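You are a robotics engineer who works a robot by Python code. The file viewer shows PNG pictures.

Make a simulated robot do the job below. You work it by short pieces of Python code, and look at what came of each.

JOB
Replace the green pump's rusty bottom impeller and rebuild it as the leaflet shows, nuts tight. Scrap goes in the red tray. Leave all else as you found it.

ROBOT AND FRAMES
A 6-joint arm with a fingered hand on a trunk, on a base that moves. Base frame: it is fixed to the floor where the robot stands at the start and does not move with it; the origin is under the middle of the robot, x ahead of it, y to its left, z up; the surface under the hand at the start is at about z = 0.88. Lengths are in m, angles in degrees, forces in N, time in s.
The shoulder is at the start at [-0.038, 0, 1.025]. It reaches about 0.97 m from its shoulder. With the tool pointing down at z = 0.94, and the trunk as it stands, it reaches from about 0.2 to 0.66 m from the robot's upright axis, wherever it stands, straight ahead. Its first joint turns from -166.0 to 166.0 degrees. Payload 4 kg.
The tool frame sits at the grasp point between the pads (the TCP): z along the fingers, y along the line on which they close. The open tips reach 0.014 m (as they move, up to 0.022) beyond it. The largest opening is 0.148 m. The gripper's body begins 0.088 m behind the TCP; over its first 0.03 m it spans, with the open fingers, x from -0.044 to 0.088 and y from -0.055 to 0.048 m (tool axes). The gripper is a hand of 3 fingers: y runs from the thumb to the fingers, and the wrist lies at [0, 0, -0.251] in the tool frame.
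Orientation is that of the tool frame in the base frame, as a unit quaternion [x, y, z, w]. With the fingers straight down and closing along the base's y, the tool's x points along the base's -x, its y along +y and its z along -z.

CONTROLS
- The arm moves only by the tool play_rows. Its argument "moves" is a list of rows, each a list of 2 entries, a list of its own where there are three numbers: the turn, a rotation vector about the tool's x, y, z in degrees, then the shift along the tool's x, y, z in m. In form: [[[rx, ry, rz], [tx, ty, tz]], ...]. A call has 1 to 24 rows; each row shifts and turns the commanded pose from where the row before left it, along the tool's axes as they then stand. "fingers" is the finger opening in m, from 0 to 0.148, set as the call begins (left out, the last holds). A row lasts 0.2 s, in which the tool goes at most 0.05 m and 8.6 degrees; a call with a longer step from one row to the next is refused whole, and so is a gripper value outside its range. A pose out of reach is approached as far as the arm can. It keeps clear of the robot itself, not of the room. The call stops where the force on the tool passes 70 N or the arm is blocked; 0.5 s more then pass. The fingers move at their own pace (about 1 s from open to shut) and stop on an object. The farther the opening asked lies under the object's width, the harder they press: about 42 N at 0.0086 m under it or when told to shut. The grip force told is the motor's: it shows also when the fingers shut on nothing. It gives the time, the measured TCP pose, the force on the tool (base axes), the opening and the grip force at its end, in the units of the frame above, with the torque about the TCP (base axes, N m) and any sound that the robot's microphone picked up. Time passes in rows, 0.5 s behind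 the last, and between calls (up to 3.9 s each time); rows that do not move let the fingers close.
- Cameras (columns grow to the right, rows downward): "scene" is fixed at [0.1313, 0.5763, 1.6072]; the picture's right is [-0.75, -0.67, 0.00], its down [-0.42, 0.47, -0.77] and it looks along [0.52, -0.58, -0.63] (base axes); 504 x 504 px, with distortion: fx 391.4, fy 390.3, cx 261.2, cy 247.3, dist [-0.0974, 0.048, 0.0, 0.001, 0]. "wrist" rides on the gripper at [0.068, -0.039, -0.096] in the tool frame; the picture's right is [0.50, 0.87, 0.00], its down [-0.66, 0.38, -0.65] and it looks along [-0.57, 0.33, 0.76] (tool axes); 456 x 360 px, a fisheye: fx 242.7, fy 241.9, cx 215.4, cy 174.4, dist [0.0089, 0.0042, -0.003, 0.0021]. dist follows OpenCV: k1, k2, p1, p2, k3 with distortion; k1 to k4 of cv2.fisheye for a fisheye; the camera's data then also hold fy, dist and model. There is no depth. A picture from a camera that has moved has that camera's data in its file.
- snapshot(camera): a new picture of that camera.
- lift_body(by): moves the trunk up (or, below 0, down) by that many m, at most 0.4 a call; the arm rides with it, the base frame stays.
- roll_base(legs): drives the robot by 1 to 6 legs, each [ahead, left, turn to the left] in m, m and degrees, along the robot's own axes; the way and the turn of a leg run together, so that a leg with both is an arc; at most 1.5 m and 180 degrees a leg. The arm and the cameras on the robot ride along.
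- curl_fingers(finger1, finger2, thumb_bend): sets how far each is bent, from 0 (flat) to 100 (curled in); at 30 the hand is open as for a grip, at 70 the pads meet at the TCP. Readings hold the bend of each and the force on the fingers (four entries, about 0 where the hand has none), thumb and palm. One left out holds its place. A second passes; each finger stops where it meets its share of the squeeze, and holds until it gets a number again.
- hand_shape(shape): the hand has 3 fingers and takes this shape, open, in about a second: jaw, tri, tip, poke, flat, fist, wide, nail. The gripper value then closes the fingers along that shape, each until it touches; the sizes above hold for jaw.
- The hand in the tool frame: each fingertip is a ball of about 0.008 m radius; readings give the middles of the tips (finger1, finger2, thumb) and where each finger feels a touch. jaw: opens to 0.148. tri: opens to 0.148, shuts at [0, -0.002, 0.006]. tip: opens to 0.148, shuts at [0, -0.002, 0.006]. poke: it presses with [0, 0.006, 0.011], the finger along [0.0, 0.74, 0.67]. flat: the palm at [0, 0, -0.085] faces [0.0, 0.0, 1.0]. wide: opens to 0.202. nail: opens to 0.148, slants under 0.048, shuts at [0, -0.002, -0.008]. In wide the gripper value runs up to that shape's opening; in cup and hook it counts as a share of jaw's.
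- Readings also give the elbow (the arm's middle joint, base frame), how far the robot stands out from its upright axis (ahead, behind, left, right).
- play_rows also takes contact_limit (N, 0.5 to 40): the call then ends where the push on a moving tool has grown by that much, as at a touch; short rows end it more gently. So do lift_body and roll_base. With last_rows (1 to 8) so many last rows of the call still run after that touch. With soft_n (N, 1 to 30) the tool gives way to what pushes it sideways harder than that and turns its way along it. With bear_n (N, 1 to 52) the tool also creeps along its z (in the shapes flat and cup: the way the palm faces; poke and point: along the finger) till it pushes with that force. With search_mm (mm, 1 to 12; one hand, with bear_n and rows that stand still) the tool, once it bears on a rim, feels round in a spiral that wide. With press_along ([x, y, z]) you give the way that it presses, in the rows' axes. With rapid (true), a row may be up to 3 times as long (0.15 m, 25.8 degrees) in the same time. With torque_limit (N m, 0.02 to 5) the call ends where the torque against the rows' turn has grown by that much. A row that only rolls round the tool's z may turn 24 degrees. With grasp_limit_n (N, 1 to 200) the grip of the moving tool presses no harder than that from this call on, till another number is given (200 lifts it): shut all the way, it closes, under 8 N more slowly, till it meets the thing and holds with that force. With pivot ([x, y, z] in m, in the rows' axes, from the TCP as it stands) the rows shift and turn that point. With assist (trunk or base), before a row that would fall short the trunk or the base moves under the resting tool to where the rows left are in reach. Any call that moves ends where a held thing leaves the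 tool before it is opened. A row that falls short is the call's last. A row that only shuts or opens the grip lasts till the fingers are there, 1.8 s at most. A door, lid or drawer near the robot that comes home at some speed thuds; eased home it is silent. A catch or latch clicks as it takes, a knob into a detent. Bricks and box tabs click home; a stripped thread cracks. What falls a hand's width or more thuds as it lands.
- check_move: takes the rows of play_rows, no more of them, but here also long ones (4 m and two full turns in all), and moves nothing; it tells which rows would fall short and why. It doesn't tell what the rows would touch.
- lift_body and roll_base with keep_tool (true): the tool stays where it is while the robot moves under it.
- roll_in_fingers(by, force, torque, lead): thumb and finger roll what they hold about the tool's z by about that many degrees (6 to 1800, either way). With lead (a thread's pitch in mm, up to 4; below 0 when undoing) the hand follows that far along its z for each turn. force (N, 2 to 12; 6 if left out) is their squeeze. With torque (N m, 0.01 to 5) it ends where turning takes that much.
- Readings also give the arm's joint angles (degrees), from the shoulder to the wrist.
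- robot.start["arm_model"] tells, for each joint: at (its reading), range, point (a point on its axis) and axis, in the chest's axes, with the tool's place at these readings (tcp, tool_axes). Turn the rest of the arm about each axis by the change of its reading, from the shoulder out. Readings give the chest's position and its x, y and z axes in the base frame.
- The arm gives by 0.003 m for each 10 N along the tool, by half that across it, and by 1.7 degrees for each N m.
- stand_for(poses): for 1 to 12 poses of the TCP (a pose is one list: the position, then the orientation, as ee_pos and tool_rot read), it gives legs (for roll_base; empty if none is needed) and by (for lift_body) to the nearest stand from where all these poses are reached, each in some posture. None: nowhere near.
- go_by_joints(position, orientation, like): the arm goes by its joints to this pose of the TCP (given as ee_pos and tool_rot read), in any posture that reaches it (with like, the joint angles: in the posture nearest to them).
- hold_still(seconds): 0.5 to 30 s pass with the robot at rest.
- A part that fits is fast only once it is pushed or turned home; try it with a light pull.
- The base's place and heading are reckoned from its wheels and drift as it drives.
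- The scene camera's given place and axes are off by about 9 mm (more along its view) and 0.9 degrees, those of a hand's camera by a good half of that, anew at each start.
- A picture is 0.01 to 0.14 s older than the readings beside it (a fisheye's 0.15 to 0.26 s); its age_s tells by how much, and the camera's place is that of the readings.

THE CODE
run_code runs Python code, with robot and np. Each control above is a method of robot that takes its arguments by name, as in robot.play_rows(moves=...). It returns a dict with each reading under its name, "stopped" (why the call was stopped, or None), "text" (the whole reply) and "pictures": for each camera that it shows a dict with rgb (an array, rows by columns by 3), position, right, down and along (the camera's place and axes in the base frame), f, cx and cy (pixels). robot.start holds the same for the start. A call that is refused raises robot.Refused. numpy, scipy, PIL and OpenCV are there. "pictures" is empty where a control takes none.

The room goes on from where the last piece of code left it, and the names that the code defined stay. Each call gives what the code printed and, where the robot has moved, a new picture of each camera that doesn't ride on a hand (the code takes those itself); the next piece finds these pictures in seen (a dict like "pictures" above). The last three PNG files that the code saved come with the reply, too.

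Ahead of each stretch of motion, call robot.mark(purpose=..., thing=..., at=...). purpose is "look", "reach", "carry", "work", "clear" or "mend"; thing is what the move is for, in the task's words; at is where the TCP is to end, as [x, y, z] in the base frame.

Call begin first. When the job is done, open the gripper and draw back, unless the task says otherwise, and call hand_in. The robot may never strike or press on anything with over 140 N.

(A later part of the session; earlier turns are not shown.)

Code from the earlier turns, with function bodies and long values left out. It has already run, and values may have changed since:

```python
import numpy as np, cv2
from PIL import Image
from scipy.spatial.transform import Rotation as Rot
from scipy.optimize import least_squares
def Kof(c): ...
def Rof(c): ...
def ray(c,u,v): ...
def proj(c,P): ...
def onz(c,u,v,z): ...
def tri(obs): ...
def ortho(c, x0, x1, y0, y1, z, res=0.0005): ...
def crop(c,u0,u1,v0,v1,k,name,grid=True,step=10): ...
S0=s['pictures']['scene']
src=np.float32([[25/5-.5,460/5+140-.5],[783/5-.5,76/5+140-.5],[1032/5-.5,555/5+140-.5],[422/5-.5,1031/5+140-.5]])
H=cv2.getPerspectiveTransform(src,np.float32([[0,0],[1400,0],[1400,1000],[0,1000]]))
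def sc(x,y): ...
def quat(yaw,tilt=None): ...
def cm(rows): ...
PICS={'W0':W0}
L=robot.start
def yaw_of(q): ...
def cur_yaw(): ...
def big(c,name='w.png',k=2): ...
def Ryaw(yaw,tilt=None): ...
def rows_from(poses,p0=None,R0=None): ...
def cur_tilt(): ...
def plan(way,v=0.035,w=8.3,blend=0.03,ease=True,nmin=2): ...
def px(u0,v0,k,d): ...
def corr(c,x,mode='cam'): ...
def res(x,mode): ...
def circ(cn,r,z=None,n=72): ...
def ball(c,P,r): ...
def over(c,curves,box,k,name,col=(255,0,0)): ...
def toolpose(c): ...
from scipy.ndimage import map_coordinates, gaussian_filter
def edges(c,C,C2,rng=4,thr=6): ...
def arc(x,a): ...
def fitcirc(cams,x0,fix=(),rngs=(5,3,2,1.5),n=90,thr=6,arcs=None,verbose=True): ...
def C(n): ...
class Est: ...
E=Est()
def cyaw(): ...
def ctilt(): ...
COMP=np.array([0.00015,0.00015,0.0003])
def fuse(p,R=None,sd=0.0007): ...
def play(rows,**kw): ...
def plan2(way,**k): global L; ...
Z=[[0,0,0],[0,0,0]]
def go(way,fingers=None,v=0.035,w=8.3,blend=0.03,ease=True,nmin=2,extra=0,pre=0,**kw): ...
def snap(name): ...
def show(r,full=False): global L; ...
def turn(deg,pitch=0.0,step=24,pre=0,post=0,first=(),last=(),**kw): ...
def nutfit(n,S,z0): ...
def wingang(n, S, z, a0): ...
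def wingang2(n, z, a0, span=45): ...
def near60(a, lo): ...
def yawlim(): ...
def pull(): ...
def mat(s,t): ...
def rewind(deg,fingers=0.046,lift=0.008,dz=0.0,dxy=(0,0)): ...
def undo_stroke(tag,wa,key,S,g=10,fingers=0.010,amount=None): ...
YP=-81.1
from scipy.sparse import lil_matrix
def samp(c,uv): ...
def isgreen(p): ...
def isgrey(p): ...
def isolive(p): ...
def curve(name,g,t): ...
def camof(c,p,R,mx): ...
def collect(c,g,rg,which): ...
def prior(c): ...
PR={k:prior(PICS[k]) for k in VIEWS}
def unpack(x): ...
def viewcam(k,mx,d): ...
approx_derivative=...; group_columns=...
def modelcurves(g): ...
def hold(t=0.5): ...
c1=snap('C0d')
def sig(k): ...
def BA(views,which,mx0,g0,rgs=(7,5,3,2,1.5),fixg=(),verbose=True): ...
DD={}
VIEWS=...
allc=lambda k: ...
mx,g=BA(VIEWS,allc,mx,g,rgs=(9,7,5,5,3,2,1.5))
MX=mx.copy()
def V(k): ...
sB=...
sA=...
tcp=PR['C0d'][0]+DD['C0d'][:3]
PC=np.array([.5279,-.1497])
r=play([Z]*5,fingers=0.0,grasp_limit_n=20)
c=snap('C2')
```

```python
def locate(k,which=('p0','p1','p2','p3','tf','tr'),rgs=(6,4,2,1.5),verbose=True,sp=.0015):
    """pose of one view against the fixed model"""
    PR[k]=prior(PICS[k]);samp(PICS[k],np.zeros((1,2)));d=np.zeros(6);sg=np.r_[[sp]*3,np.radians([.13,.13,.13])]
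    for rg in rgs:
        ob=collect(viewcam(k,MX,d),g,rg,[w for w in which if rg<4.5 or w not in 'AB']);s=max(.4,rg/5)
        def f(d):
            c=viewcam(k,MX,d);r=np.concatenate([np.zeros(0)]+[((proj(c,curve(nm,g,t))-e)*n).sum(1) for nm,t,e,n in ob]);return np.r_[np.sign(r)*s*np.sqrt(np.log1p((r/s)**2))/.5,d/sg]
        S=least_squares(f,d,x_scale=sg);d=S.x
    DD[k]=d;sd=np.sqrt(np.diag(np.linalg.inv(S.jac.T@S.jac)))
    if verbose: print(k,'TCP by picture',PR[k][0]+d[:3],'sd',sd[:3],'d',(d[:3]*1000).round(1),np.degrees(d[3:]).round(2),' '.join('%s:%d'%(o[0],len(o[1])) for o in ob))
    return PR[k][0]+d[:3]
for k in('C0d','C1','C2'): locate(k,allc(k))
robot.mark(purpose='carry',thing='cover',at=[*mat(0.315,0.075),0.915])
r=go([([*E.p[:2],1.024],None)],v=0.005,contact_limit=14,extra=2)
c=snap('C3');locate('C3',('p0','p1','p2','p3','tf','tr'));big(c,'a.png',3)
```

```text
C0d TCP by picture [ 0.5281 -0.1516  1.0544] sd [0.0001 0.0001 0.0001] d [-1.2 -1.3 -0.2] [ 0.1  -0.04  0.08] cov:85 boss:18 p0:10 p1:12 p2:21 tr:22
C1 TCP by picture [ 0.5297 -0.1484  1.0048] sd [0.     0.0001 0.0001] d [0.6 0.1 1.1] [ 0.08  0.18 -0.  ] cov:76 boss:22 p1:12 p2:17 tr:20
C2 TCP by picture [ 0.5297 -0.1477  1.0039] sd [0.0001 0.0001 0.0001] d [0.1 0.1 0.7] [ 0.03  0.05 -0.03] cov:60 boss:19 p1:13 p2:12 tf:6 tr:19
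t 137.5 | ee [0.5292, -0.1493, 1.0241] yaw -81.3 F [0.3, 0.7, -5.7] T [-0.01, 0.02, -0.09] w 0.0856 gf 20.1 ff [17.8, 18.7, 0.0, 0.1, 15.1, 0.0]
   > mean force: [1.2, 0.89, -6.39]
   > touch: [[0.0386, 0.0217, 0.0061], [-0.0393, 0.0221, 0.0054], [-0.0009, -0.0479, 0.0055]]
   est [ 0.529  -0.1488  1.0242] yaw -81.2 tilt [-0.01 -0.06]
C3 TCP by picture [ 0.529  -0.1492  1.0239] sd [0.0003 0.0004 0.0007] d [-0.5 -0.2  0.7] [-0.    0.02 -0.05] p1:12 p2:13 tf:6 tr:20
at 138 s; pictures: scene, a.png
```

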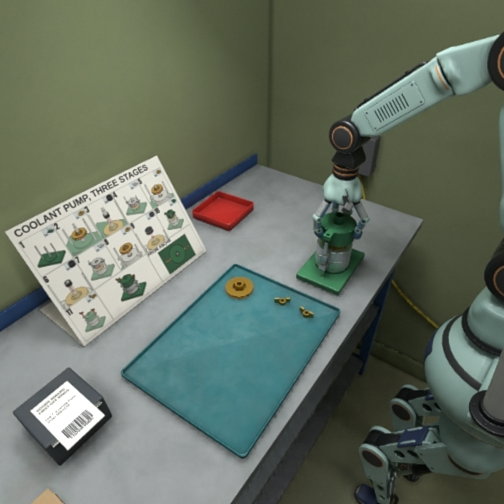

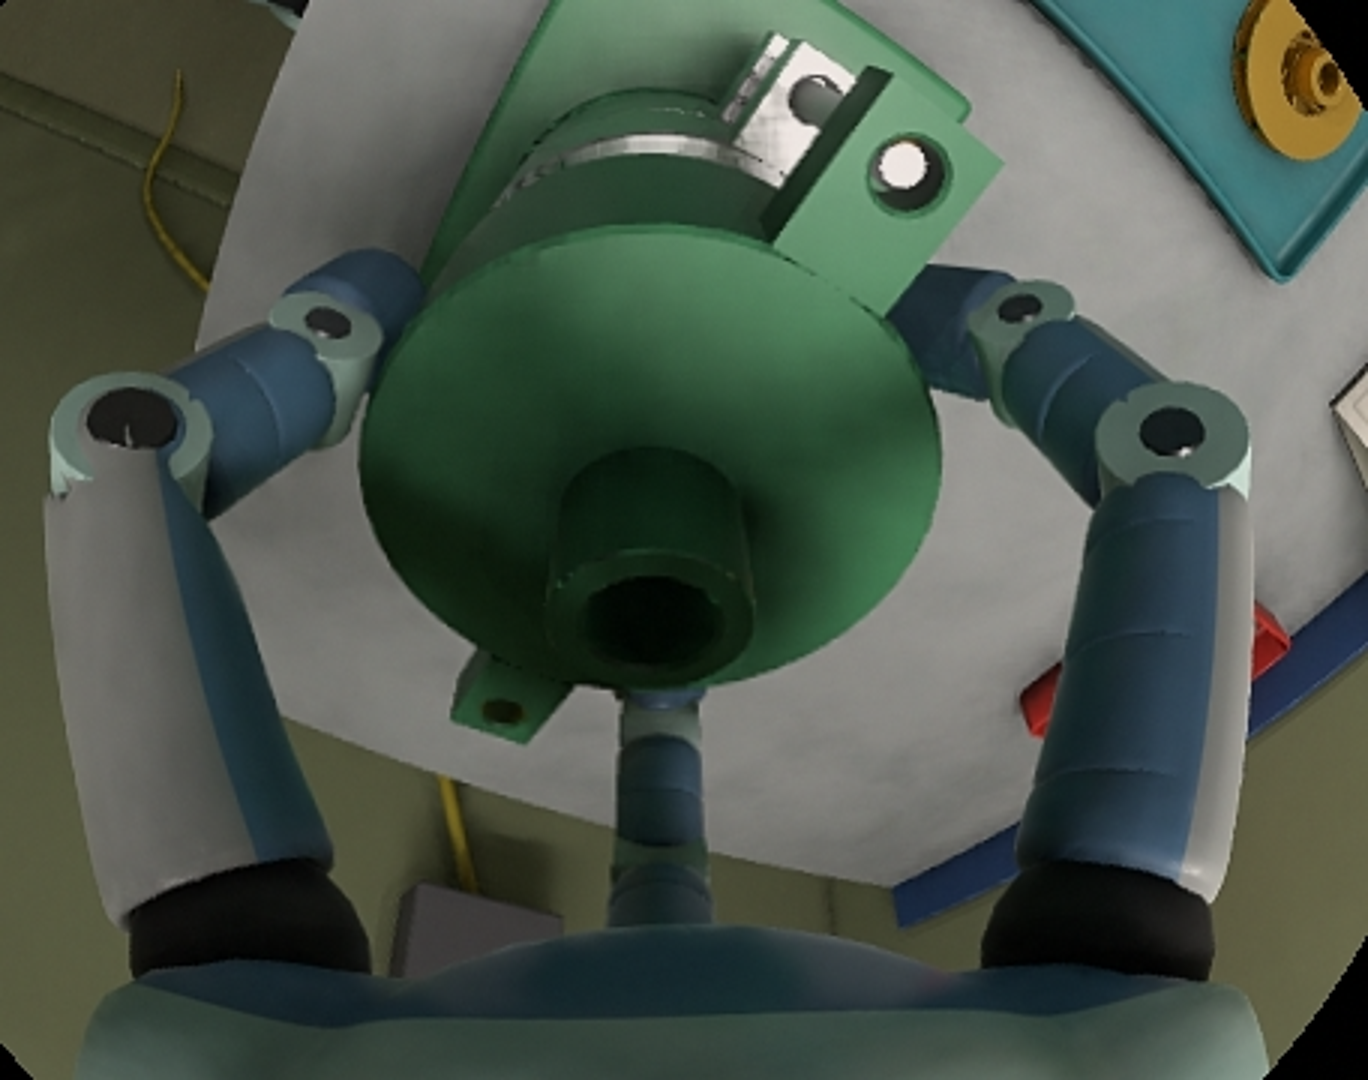

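```python
CV=mat(0.315,0.085);print(CV)
robot.mark(purpose='carry',thing='cover',at=[*CV,0.915])
p=E.p.copy()
go([([*p[:2],1.105],None),([*(p[:2]+[-0.02,0.12]),1.10],None),([*CV,1.02],None),([*CV,0.932],None)],v=0.03,blend=[0.022,0.05,0.05])
snap('C4')
r=go([([*CV,0.905],None)],v=0.004,ease=False,contact_limit=6)
c=snap('C5');big(c,'a.png',2);crop(seen['scene'],290,380,200,300,8,'b.png') if False else None
```

```text
[0.4542 0.2945]
t 142.4 | ee [0.4541, 0.2916, 0.9331] yaw -81.2 F [-0.7, 0.5, -6.6] T [0.01, -0.03, 0.0] w 0.0856 gf 19.8 ff [17.4, 18.2, 0.0, 0.0, 15.2, 0.0]
   > touch: [[0.037, 0.0225, 0.0057], [-0.0389, 0.0221, 0.0062], [-0.0005, -0.0489, 0.0065]]
   est [0.4542 0.2933 0.9326] yaw -81.2 tilt [-0.    0.04]
t 144.6 | ee [0.4544, 0.297, 0.9155] yaw -81.3 F [-0.4, -0.9, -3.5] T [-0.01, -0.04, 0.01] w 0.0856 gf 20.5 ff [18.1, 18.4, 0.0, 0.0, 16.0, 0.0]
   > touch: [[0.0368, 0.0219, 0.0062], [-0.0384, 0.0216, 0.0055], [-0.0008, -0.0492, 0.0066]]
   > stopped in row 8: the force on the tool changed by as much as was asked; the commanded pose now lies on the row's line, as far along as the tool got
   est [0.4543 0.2949 0.9165] yaw -81.2 tilt [0.02 0.01]
at 145 s; pictures: scene, a.png
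```

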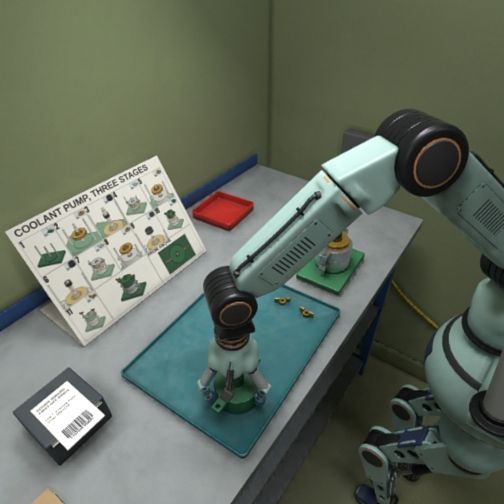

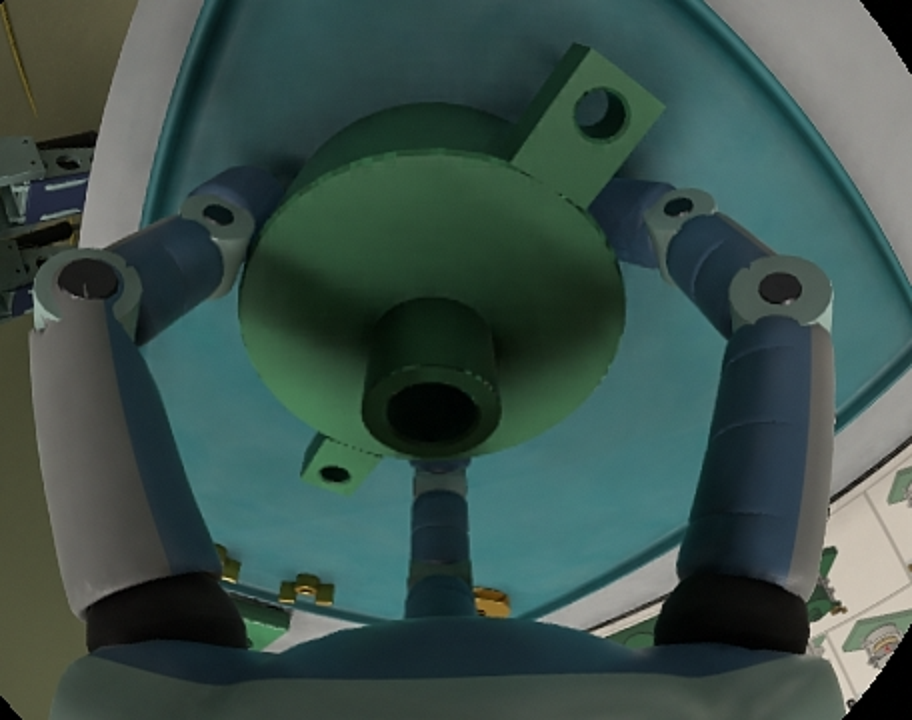

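```python
PLACE={'cover':(np.array(L['ee_pos']),cyaw())}
robot.mark(purpose='clear',thing='cover',at=[*CV,0.98])
p=E.p.copy()
go([([*p[:2],0.975],None)],fingers=0.116,pre=2,v=0.025);snap('C6')
robot.mark(purpose='reach',thing='top collar',at=[*PC,1.06])
go([([*p[:2],1.02],None),([*(PC+[-0.02,0.13]),1.08],None),([*PC,1.08],YP),([*PC,1.052],YP)],fingers=0.06,v=0.04,blend=[0.03,0.05,0.02],extra=2)
c=snap('D0');locate('D0');big(c,'a.png',3);crop(c,160,300,50,190,8,'b.png');
```

```text
t 147.2 | ee [0.4563, 0.2951, 0.9736] yaw -81.3 F [0.8, -0.5, 0.1] T [0.01, 0.02, 0.0] w 0.1155 gf 0.0 ff [0.1, 0.1, 0.0, 0.0, 0.0, 0.1]
   est [0.4551 0.2953 0.9743] yaw -81.2 tilt [0.04 0.  ]
t 150.6 | ee [0.5289, -0.1488, 1.0516] yaw -81.3 F [-0.4, 0.1, 0.0] T [0.0, -0.01, 0.02] w 0.0603 gf 0.0 ff [0.0, 0.0, 0.0, 0.1, 0.1, 0.0]
   > mean force: [0.05, 0.05, -0.82]
   est [ 0.5283 -0.1493  1.0518] yaw -81.2 tilt [0.04 0.  ]
D0 TCP by picture [ 0.5289 -0.1489  1.051 ] sd [0.0003 0.0003 0.0003] d [-0.4  0.3 -0.2] [0.01 0.11 0.07] p0:13 p1:13 p2:19 p3:10 tf:6 tr:20
at 151 s; pictures: scene, a.png, b.png
```

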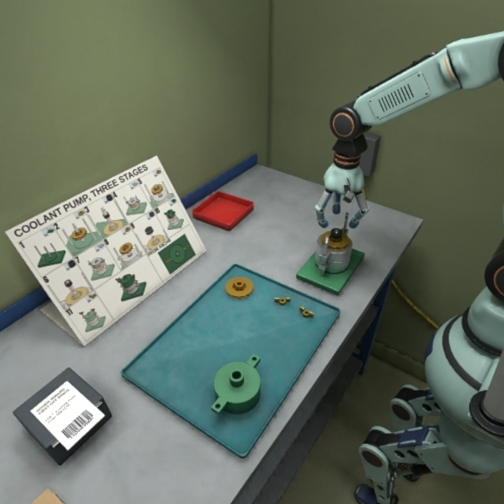

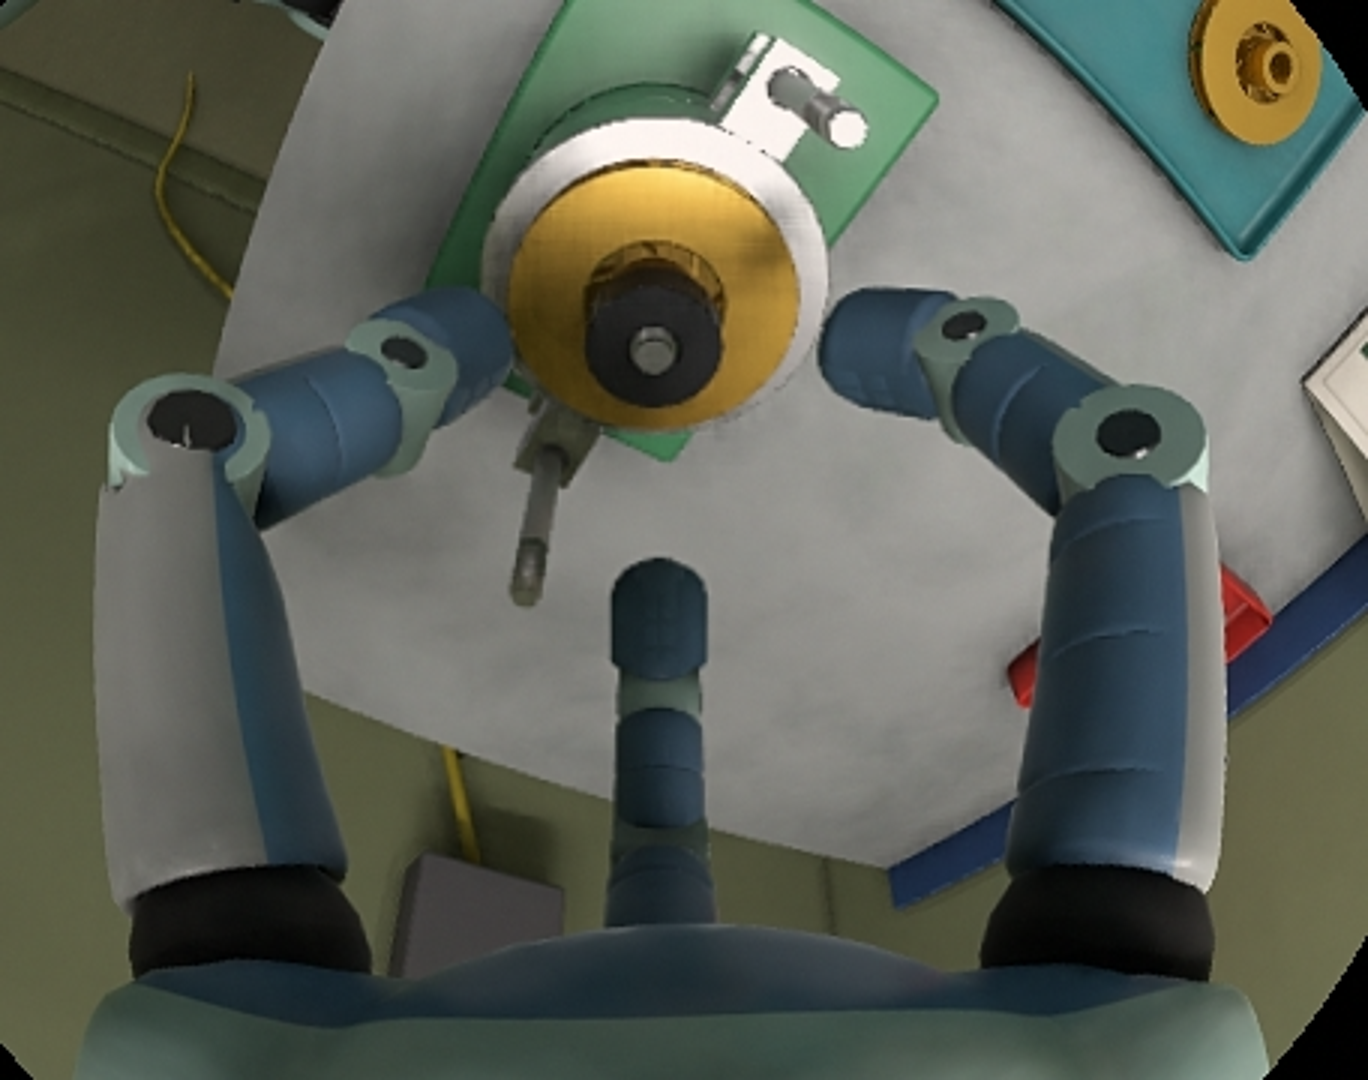

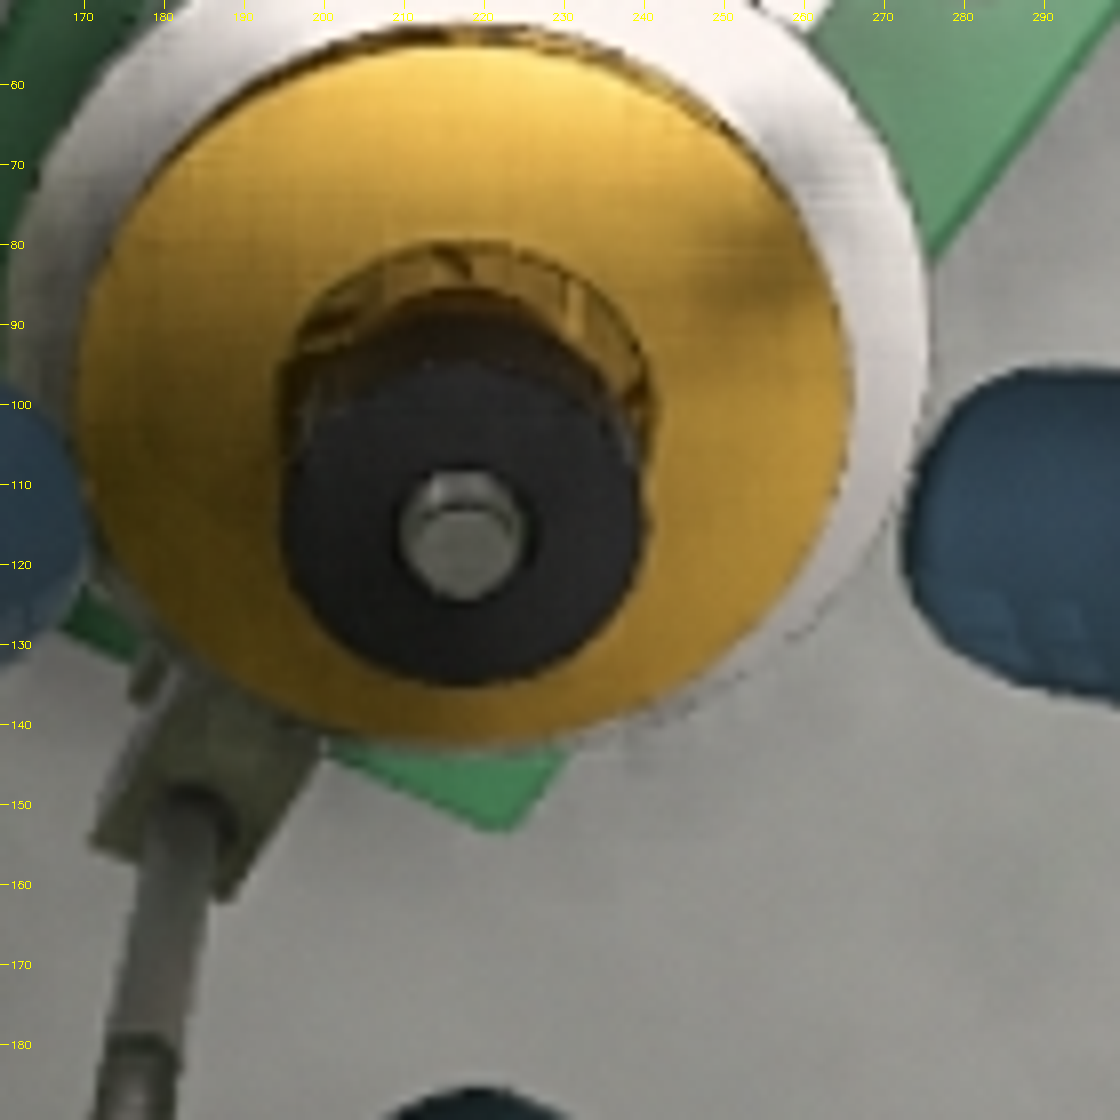

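```python
PC=np.array([.5277,-.1499])
def axisz(c,u,v,S=None):
    S=PC if S is None else S
    d=ray(c,u,v);t=((S-c['position'][:2])@d[:2])/(d[:2]@d[:2]);P=c['position']+t*d;return P
c=V('D0')
for n,uv in dict(shaft=(217.2,118.3),collar=(217.3,114.3),imp=(217.5,99),cas=(218,91)).items(): print(n,axisz(c,*uv))
sh=fitcirc([c],[*PC,axisz(c,217.2,118.3)[2],.004],fix=(0,1),rngs=(2,1.5,1))
co=fitcirc([c],[*PC,axisz(c,217.3,114.3)[2],.0145],fix=(0,1),rngs=(3,2,1.5))
im=fitcirc([c],[*PC,axisz(c,217.5,99)[2],.035],fix=(0,1),rngs=(5,3,2,1.5))
ca=fitcirc([c],[*PC,.973,.045],fix=(0,1),rngs=(5,3,2,1.5))
ey=fitcirc([c],[*PC,im[2],.017],fix=(0,1,2),rngs=(3,2,1.5),arcs=[[(30,230)]])
over(c,[circ(x,x[3]) for x in(sh,co,im,ca,ey)]+[circ(co,co[3],co[2]-.012),curve('A',g,np.arange(12)/2),curve('B',g,np.arange(12)/2)],(150,300,25,210),6,'a.png')
crop(seen['scene'],305,365,210,280,14,'b.png');crop(PICS['Bm0'],255,330,230,290,12,'c.png');
```

```text
shaft [ 0.5276 -0.15    1.012 ]
collar [ 0.5276 -0.15    1.0062]
imp [ 0.5278 -0.1498  0.9801]
cas [ 0.5282 -0.1495  0.9631]
circle [ 0.5277 -0.1499  1.0128  0.0038] n 79 med res 0.24
circle [ 0.5277 -0.1499  1.0087  0.0149] n 78 med res 0.20
circle [ 0.5277 -0.1499  0.9844  0.0364] n 77 med res 0.26
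circle [ 0.5277 -0.1499  0.9725  0.0443] n 61 med res 0.37
circle [ 0.5277 -0.1499  0.9844  0.0171] n 49 med res 0.24
at 151 s; pictures: a.png, b.png, c.png
```

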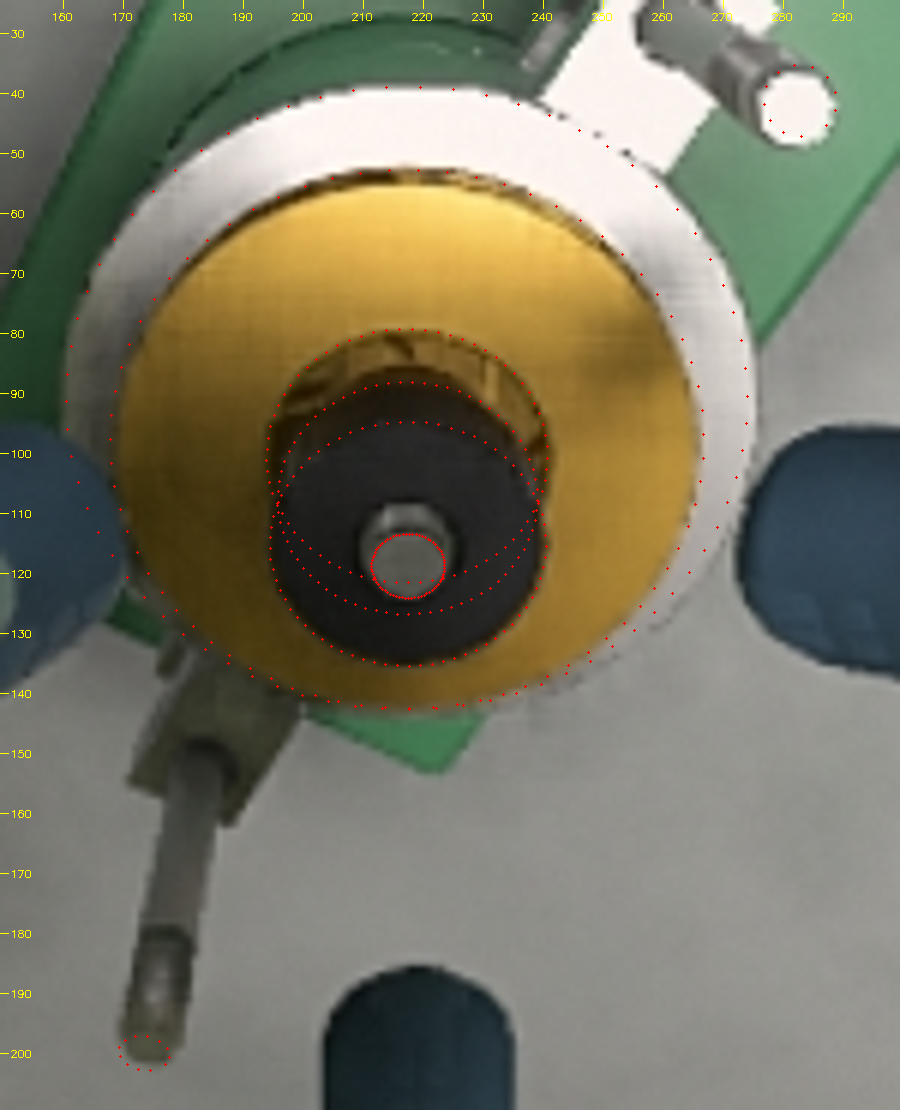

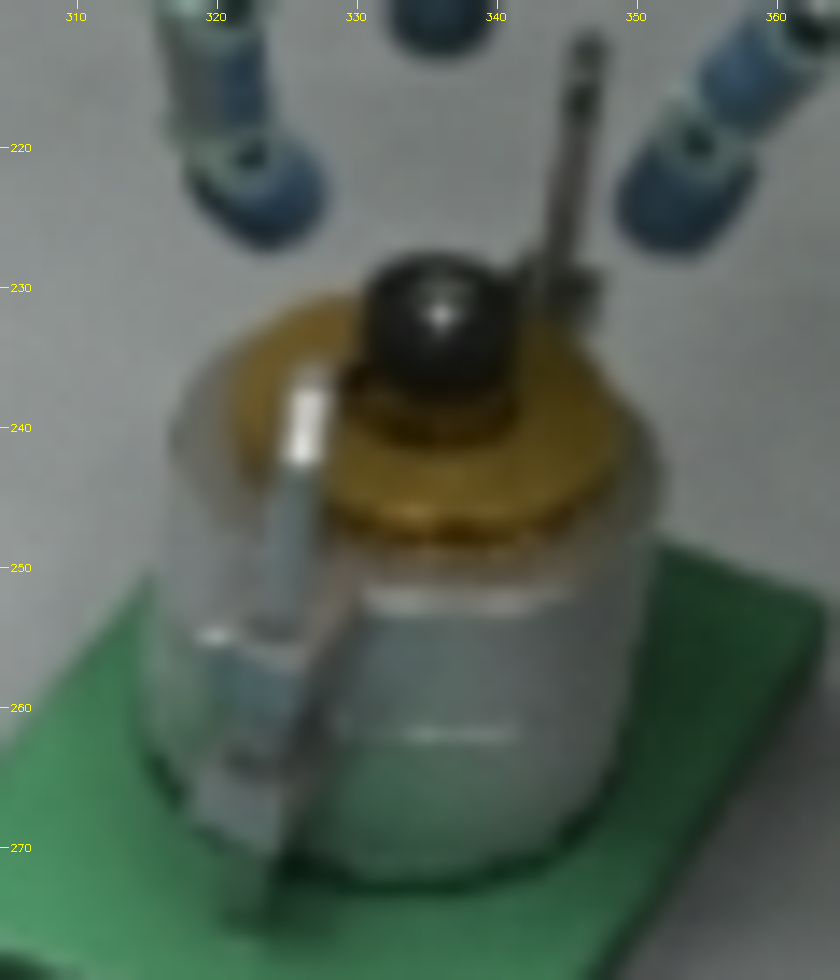

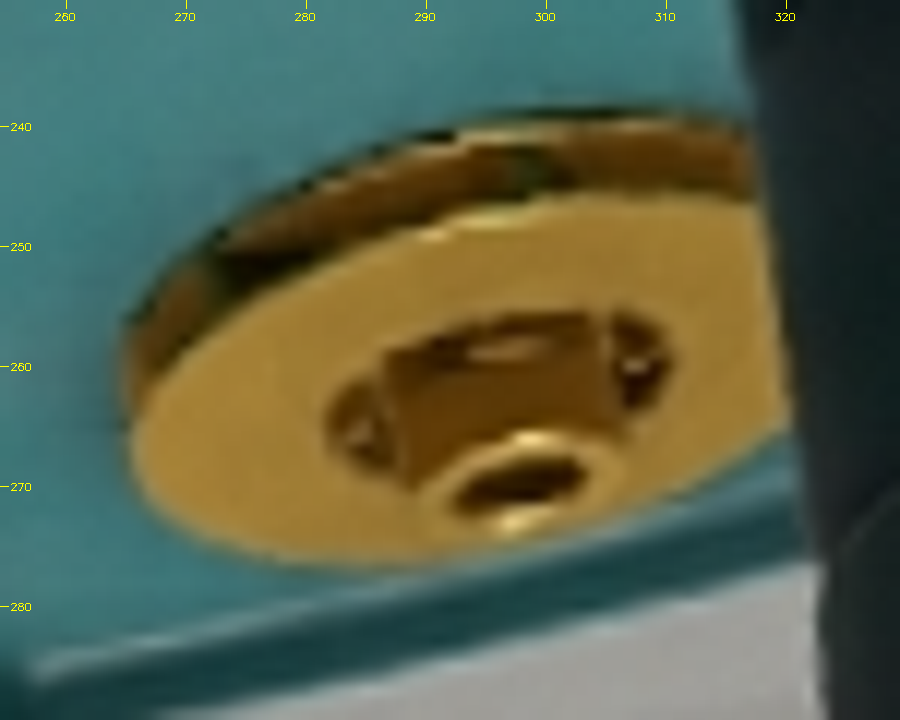

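```python
ZS=1.0125
def sync(k,w=1.0):
    t=PR[k][0]+DD[k][:3];F=PICS[k]['F'];F=F*(np.linalg.norm(F)>1.5);E.p=E.p+w*(t-COMP*F-E.p);E.var[:]=.0004**2
def inhand(k,z,r,fix=(3,),**kw):
    # circle near the tool axis, z above the TCP; gives its place relative to the TCP (base axes)
    c=V(k);t=PR[k][0]+DD.get(k,np.zeros(6))[:3];x=fitcirc([c],[t[0],t[1],t[2]+z,r],fix=fix,verbose=False,**kw);return x,x[:3]-t
sync('D0')
robot.mark(purpose='reach',thing='top collar',at=[*PC,1.008])
go([([*PC,1.008],YP)],fingers=0.046,v=0.016,extra=1);snap('D1');locate('D1')
r=play([Z]*4,fingers=0.0,grasp_limit_n=10);print(r['fingertips']);snap('D2');locate('D2')
robot.mark(purpose='carry',thing='top collar',at=[*mat(0.125,0.055),0.899])
r=go([([*E.p[:2],1.030],None)],v=0.005,contact_limit=6,extra=2)
snap('D3');locate('D3')
Image.fromarray(np.hstack([crop(PICS[n],165,280,90,205,5,None) for n in('D1','D2','D3')])).save('a.png')
```

```text
t 152.0 | ee [0.5263, -0.1524, 1.0088] yaw -81.3 F [0.0, 0.2, -1.3] T [0.01, 0.03, 0.02] w 0.0446 gf 0.1 ff [0.1, 0.0, 0.1, 0.1, 0.0, 0.0]
   est [ 0.5272 -0.1507  1.0083] yaw -81.2 tilt [0.04 0.  ]
D1 TCP by picture [ 0.5256 -0.1512  1.0079] sd [0.0002 0.0002 0.0003] d [-0.9  0.1  0. ] [-0.06  0.04 -0.05] p0:6 p1:13 p2:15 tf:6 tr:18
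t 153.9 | ee [0.5259, -0.1524, 1.0085] yaw -81.2 F [-0.9, 0.7, -0.2] T [0.02, 0.06, 0.04] w 0.0242 gf 8.3 ff [7.4, 5.8, 0.0, 0.1, 7.1, 0.0]
   > mean force: [-0.63, 0.24, 0.07]
   > touch: [[0.0142, 0.0097, 0.0065], [-0.0128, 0.0079, 0.0047], [0.0013, -0.0125, 0.0062]]
   est [ 0.5268 -0.1511  1.0082] yaw -81.2 tilt [0.08 0.  ]
[[0.0203, 0.0115, 0.0055], [-0.0175, 0.0098, 0.0051], [0.0, -0.0178, 0.0065]]
D2 TCP by picture [ 0.5254 -0.151   1.0077] sd [0.0002 0.0002 0.0003] d [-0.7  0.4 -0.1] [-0.07  0.07 -0.06] p0:6 p1:13 p2:22 tf:14 tr:17
t 155.0 | ee [0.526, -0.1509, 1.0068] yaw -81.2 F [-1.8, -1.3, -0.1] T [0.0, 0.04, 0.02] w 0.0226 gf 10.1 ff [9.2, 8.3, 0.0, 0.0, 10.4, 0.0]
   > touch: [[0.0137, 0.0088, 0.006], [-0.0124, 0.0077, 0.0054], [0.0009, -0.0128, 0.0052]]
   > stopped in row 3: the force on the tool changed by as much as was asked; the commanded pose now lies on the row's line, as far along as the tool got
   est [ 0.5266 -0.151   1.0069] yaw -81.2 tilt [0.07 0.04]
D3 TCP by picture [ 0.5253 -0.1504  1.0083] sd [0.0002 0.0002 0.0003] d [-0.7  0.6  1.1] [-0.04 -0.   -0.03] p0:6 p1:13 p2:23 tf:14 tr:16
at 155 s; pictures: scene, a.png
```

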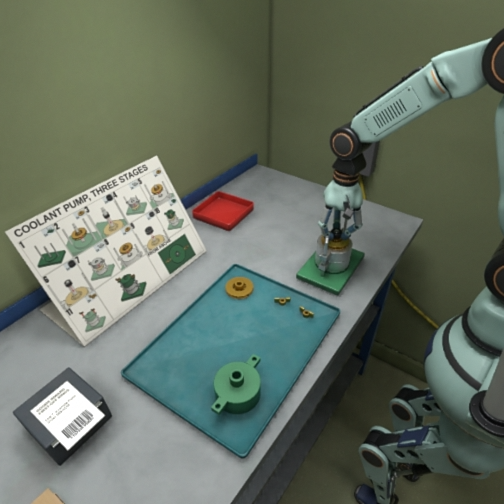

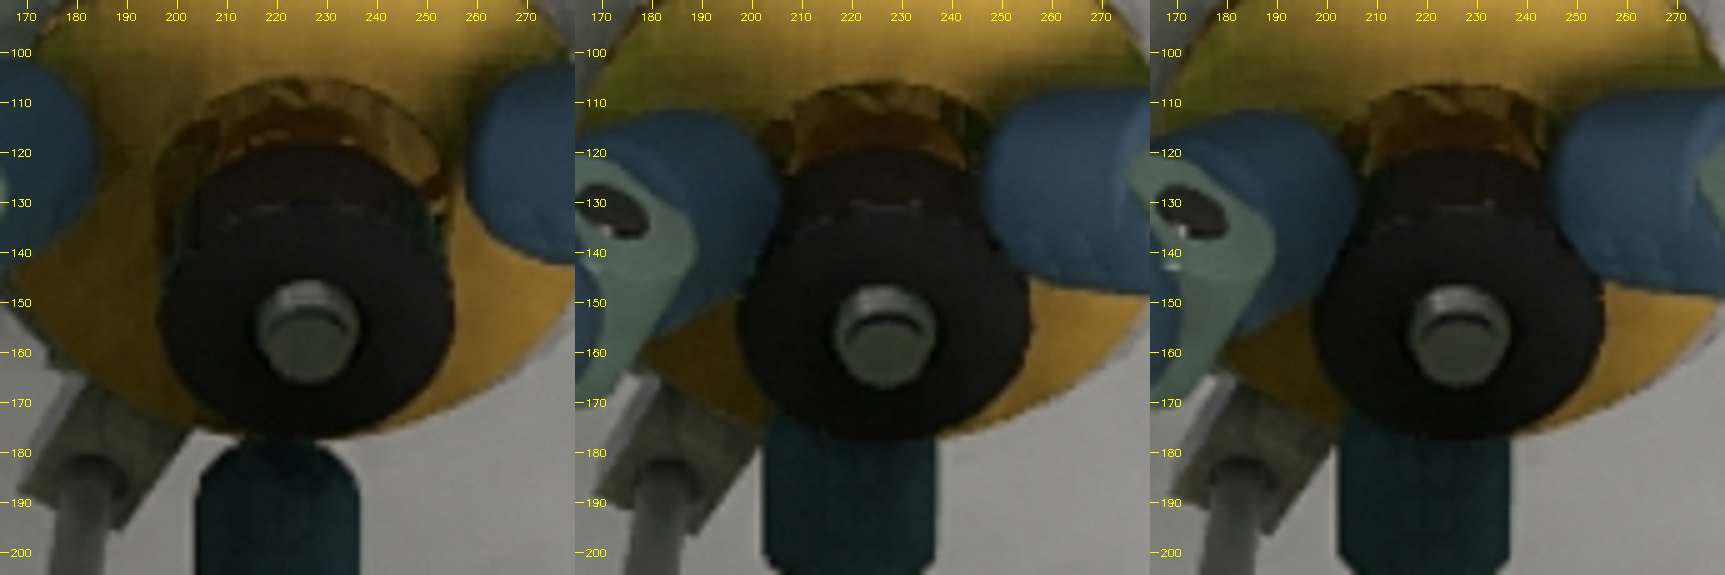

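```python
# leaflet plane from the scene camera: bottom corners on the table, top corners by the rectangle constraint
pts={'tl':src[0],'tr':src[1],'br':src[2],'bl':src[3]}
bl=onz(S0,*src[3],0.882);br=onz(S0,*src[2],0.882);ex=(br-bl)/np.linalg.norm(br-bl)
def ontop(uv,b):
    d=ray(S0,*uv);t=((b-S0['position'])@ex)/(d@ex);return S0['position']+t*d
tl=ontop(src[0],bl);tr=ontop(src[1],br);print(bl,br,tl,tr)
up=((tl-bl)+(tr-br))/2
def leaf(c,n=(1100,780)):
    a,b=np.meshgrid(np.linspace(-.03,1.03,n[0]),np.linspace(1.03,-.03,n[1]));P=bl+a[...,None]*(br-bl)+b[...,None]*up
    uv=proj(c,P.reshape(-1,3)).astype(np.float32);return cv2.remap(c['rgb'],uv[:,0].reshape(a.shape),uv[:,1].reshape(a.shape),cv2.INTER_LANCZOS4)
ims=[leaf(C(k),(700,500)) for k in('W1','Bm2','Am2','C6','C4','Am0')]
Image.fromarray(np.vstack([np.hstack(ims[:2]),np.hstack(ims[2:4]),np.hstack(ims[4:])])).save('a.png')
acc=np.mean([robot.snapshot(camera='scene')['pictures']['scene']['rgb'].astype(float) for i in range(16)],axis=0)
sharp=np.clip(acc+1.5*(acc-gaussian_filter(acc,(1,1,0))),0,255).astype(np.uint8)
Lf=cv2.warpPerspective(sharp,H,(1400,1000),flags=cv2.INTER_LANCZOS4)
Image.fromarray(np.hstack([Lf[90:390,290:560],Lf[90:390,565:835],Lf[390:690,835:1105],Lf[685:985,25:295]])).resize((1620,450),Image.LANCZOS).save('b.png')
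```

```text
[0.7873 0.4483 0.882 ] [0.8321 0.0314 0.882 ] [0.9359 0.4643 1.1435] [0.9802 0.0473 1.1447]
at 155 s; pictures: a.png, b.png
```

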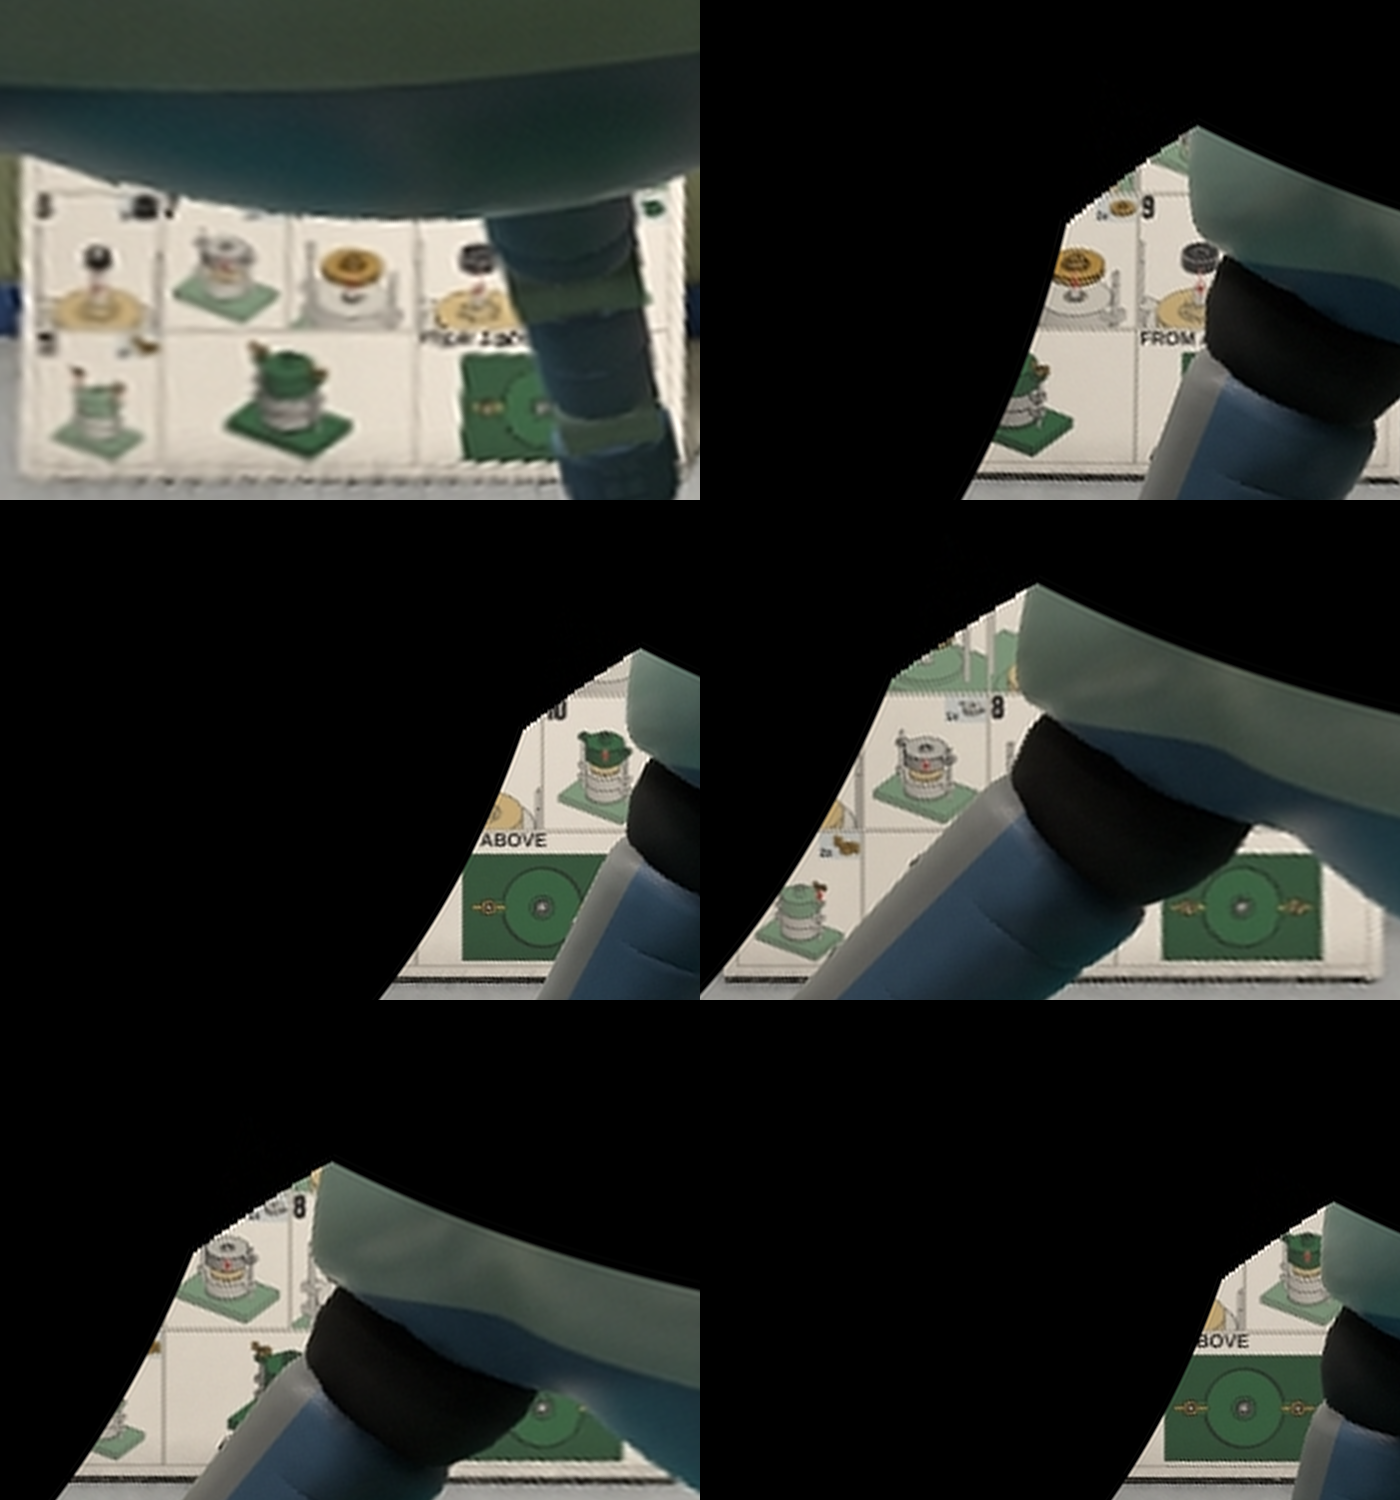

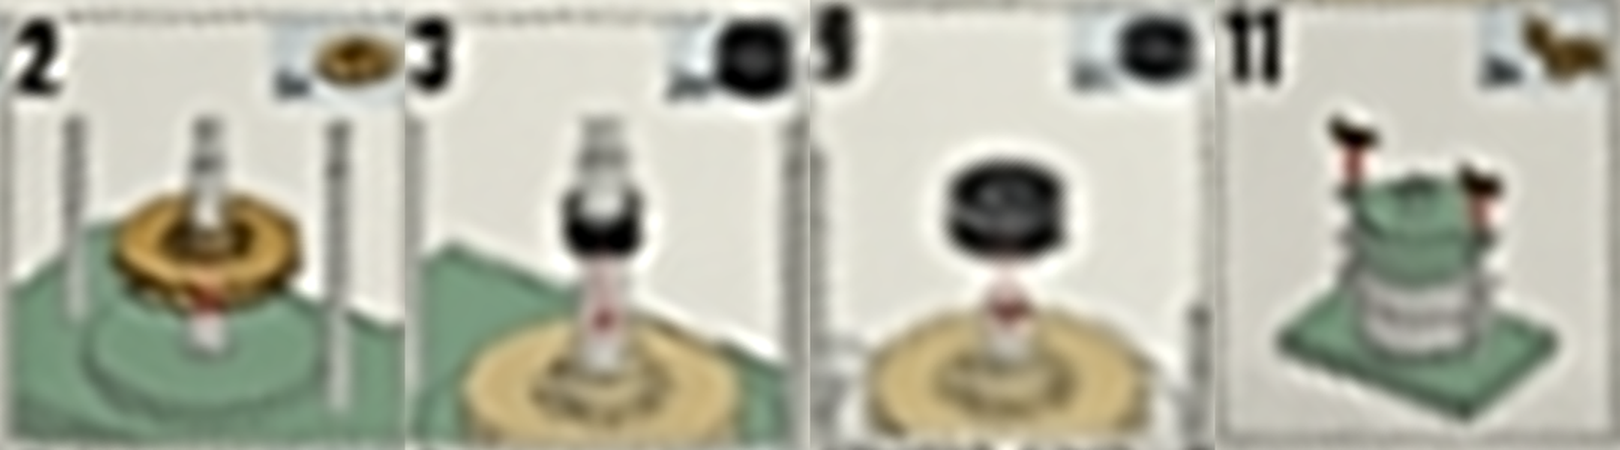

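```python
sync('D3')
robot.mark(purpose='work',thing='shaft nut',at=[*PC,1.009])
R0=E.R
rows=[[[0,0,0],E.R.inv().apply([0.001,0.0005,0]).tolist()]]+[[[0,0,-2.5],[0,0,0]]]*8
r=play(rows,grasp_limit_n=20,torque_limit=0.10);print(r['fingertips'])
```

```text
t 157.0 | ee [0.5258, -0.1497, 1.0073] yaw -61.5 F [-3.3, -5.1, 0.2] T [-0.04, 0.05, -0.05] w 0.0231 gf 20.2 ff [19.2, 18.0, 0.0, 0.0, 20.3, 0.0]
   > touch: [[0.0138, 0.0091, 0.0053], [-0.013, 0.0079, 0.0051], [0.001, -0.0134, 0.0065]]
   est [ 0.5265 -0.1495  1.0081] yaw -61.3 tilt [0.05 0.1 ]
[[0.0178, 0.0101, 0.0047], [-0.0182, 0.0075, 0.0051], [0.0001, -0.0171, 0.0057]]
at 157 s; pictures: scene
```

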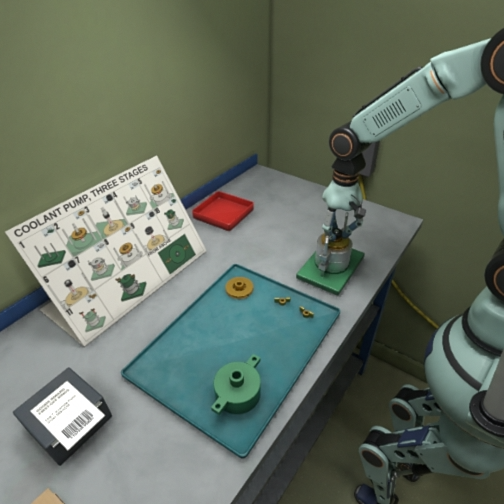

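```python
c=snap('D4');locate('D4');big(c,'a.png',3)
# camera in the tool frame
ct=camof(c,np.zeros(3),Rot.identity(),MX)
def onfinger(uv,ang,side,hw=.0095):
    a=np.radians(ang);er=np.array([np.cos(a),np.sin(a),0]);n=np.array([-np.sin(a),np.cos(a),0])*side
    d=ray(ct,*uv);t=(hw-ct['position']@n)/(d@n);P=ct['position']+t*d;return np.array([P@er,P[2]]).round(4)
for nm,w_,th,f1 in(('W3',.148,[(64,87.5),(47,139)],[(377.5,91),(398,143.5)]),('C0',.116,[(84.5,97),(34,140)],[(365,96),(403.5,144)]),('C2',.0855,[(108.5,107),(43,139.5)],[(340,102),(390.5,143)]),('D0',.060,[(134.5,117),(64,140)],[(321,108),(376,144)]),('W6',.036,[(157,126),(86,143)],[(297.5,116),(354,147)]),('W8',.014,[(185,138),(117,151)],[(277.5,125.5),(337,151.5)])):
    for hw in(.0095,): print(nm,w_,'thumb DIP,PIP',[onfinger(u,-90,1,hw) for u in th],'f1',[onfinger(u,30,-1,hw) for u in f1])
crop(seen['scene'],295,385,165,280,9,'b.png');
```

```text
D4 TCP by picture [ 0.5261 -0.1511  1.0062] sd [0.0015 0.0003 0.0004] d [ 0.1 -0.6 -1.2] [ 0.01 -0.02 -0.11] p1:21 p3:9 tr:7
W3 0.148 thumb DIP,PIP [array([ 0.0762, -0.0177]), array([ 0.0652, -0.0472])] f1 [array([ 0.0752, -0.0193]), array([ 0.0646, -0.0489])]
C0 0.116 thumb DIP,PIP [array([ 0.0662, -0.0182]), array([ 0.0683, -0.0498])] f1 [array([ 0.0692, -0.019 ]), array([ 0.066, -0.05 ])]
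C2 0.0855 thumb DIP,PIP [array([ 0.0555, -0.018 ]), array([ 0.0661, -0.0481])] f1 [array([ 0.0591, -0.0159]), array([ 0.0627, -0.0474])]
D0 0.06 thumb DIP,PIP [array([ 0.0445, -0.0171]), array([ 0.0605, -0.0446])] f1 [array([ 0.051 , -0.0143]), array([ 0.0586, -0.0453])]
W6 0.036 thumb DIP,PIP [array([ 0.035 , -0.0164]), array([ 0.054 , -0.0419])] f1 [array([ 0.0409, -0.0127]), array([ 0.052 , -0.0425])]
W8 0.014 thumb DIP,PIP [array([ 0.0227, -0.0159]), array([ 0.044 , -0.0395])] f1 [array([ 0.0317, -0.0131]), array([ 0.0464, -0.0413])]
at 157 s; pictures: a.png, b.png
```

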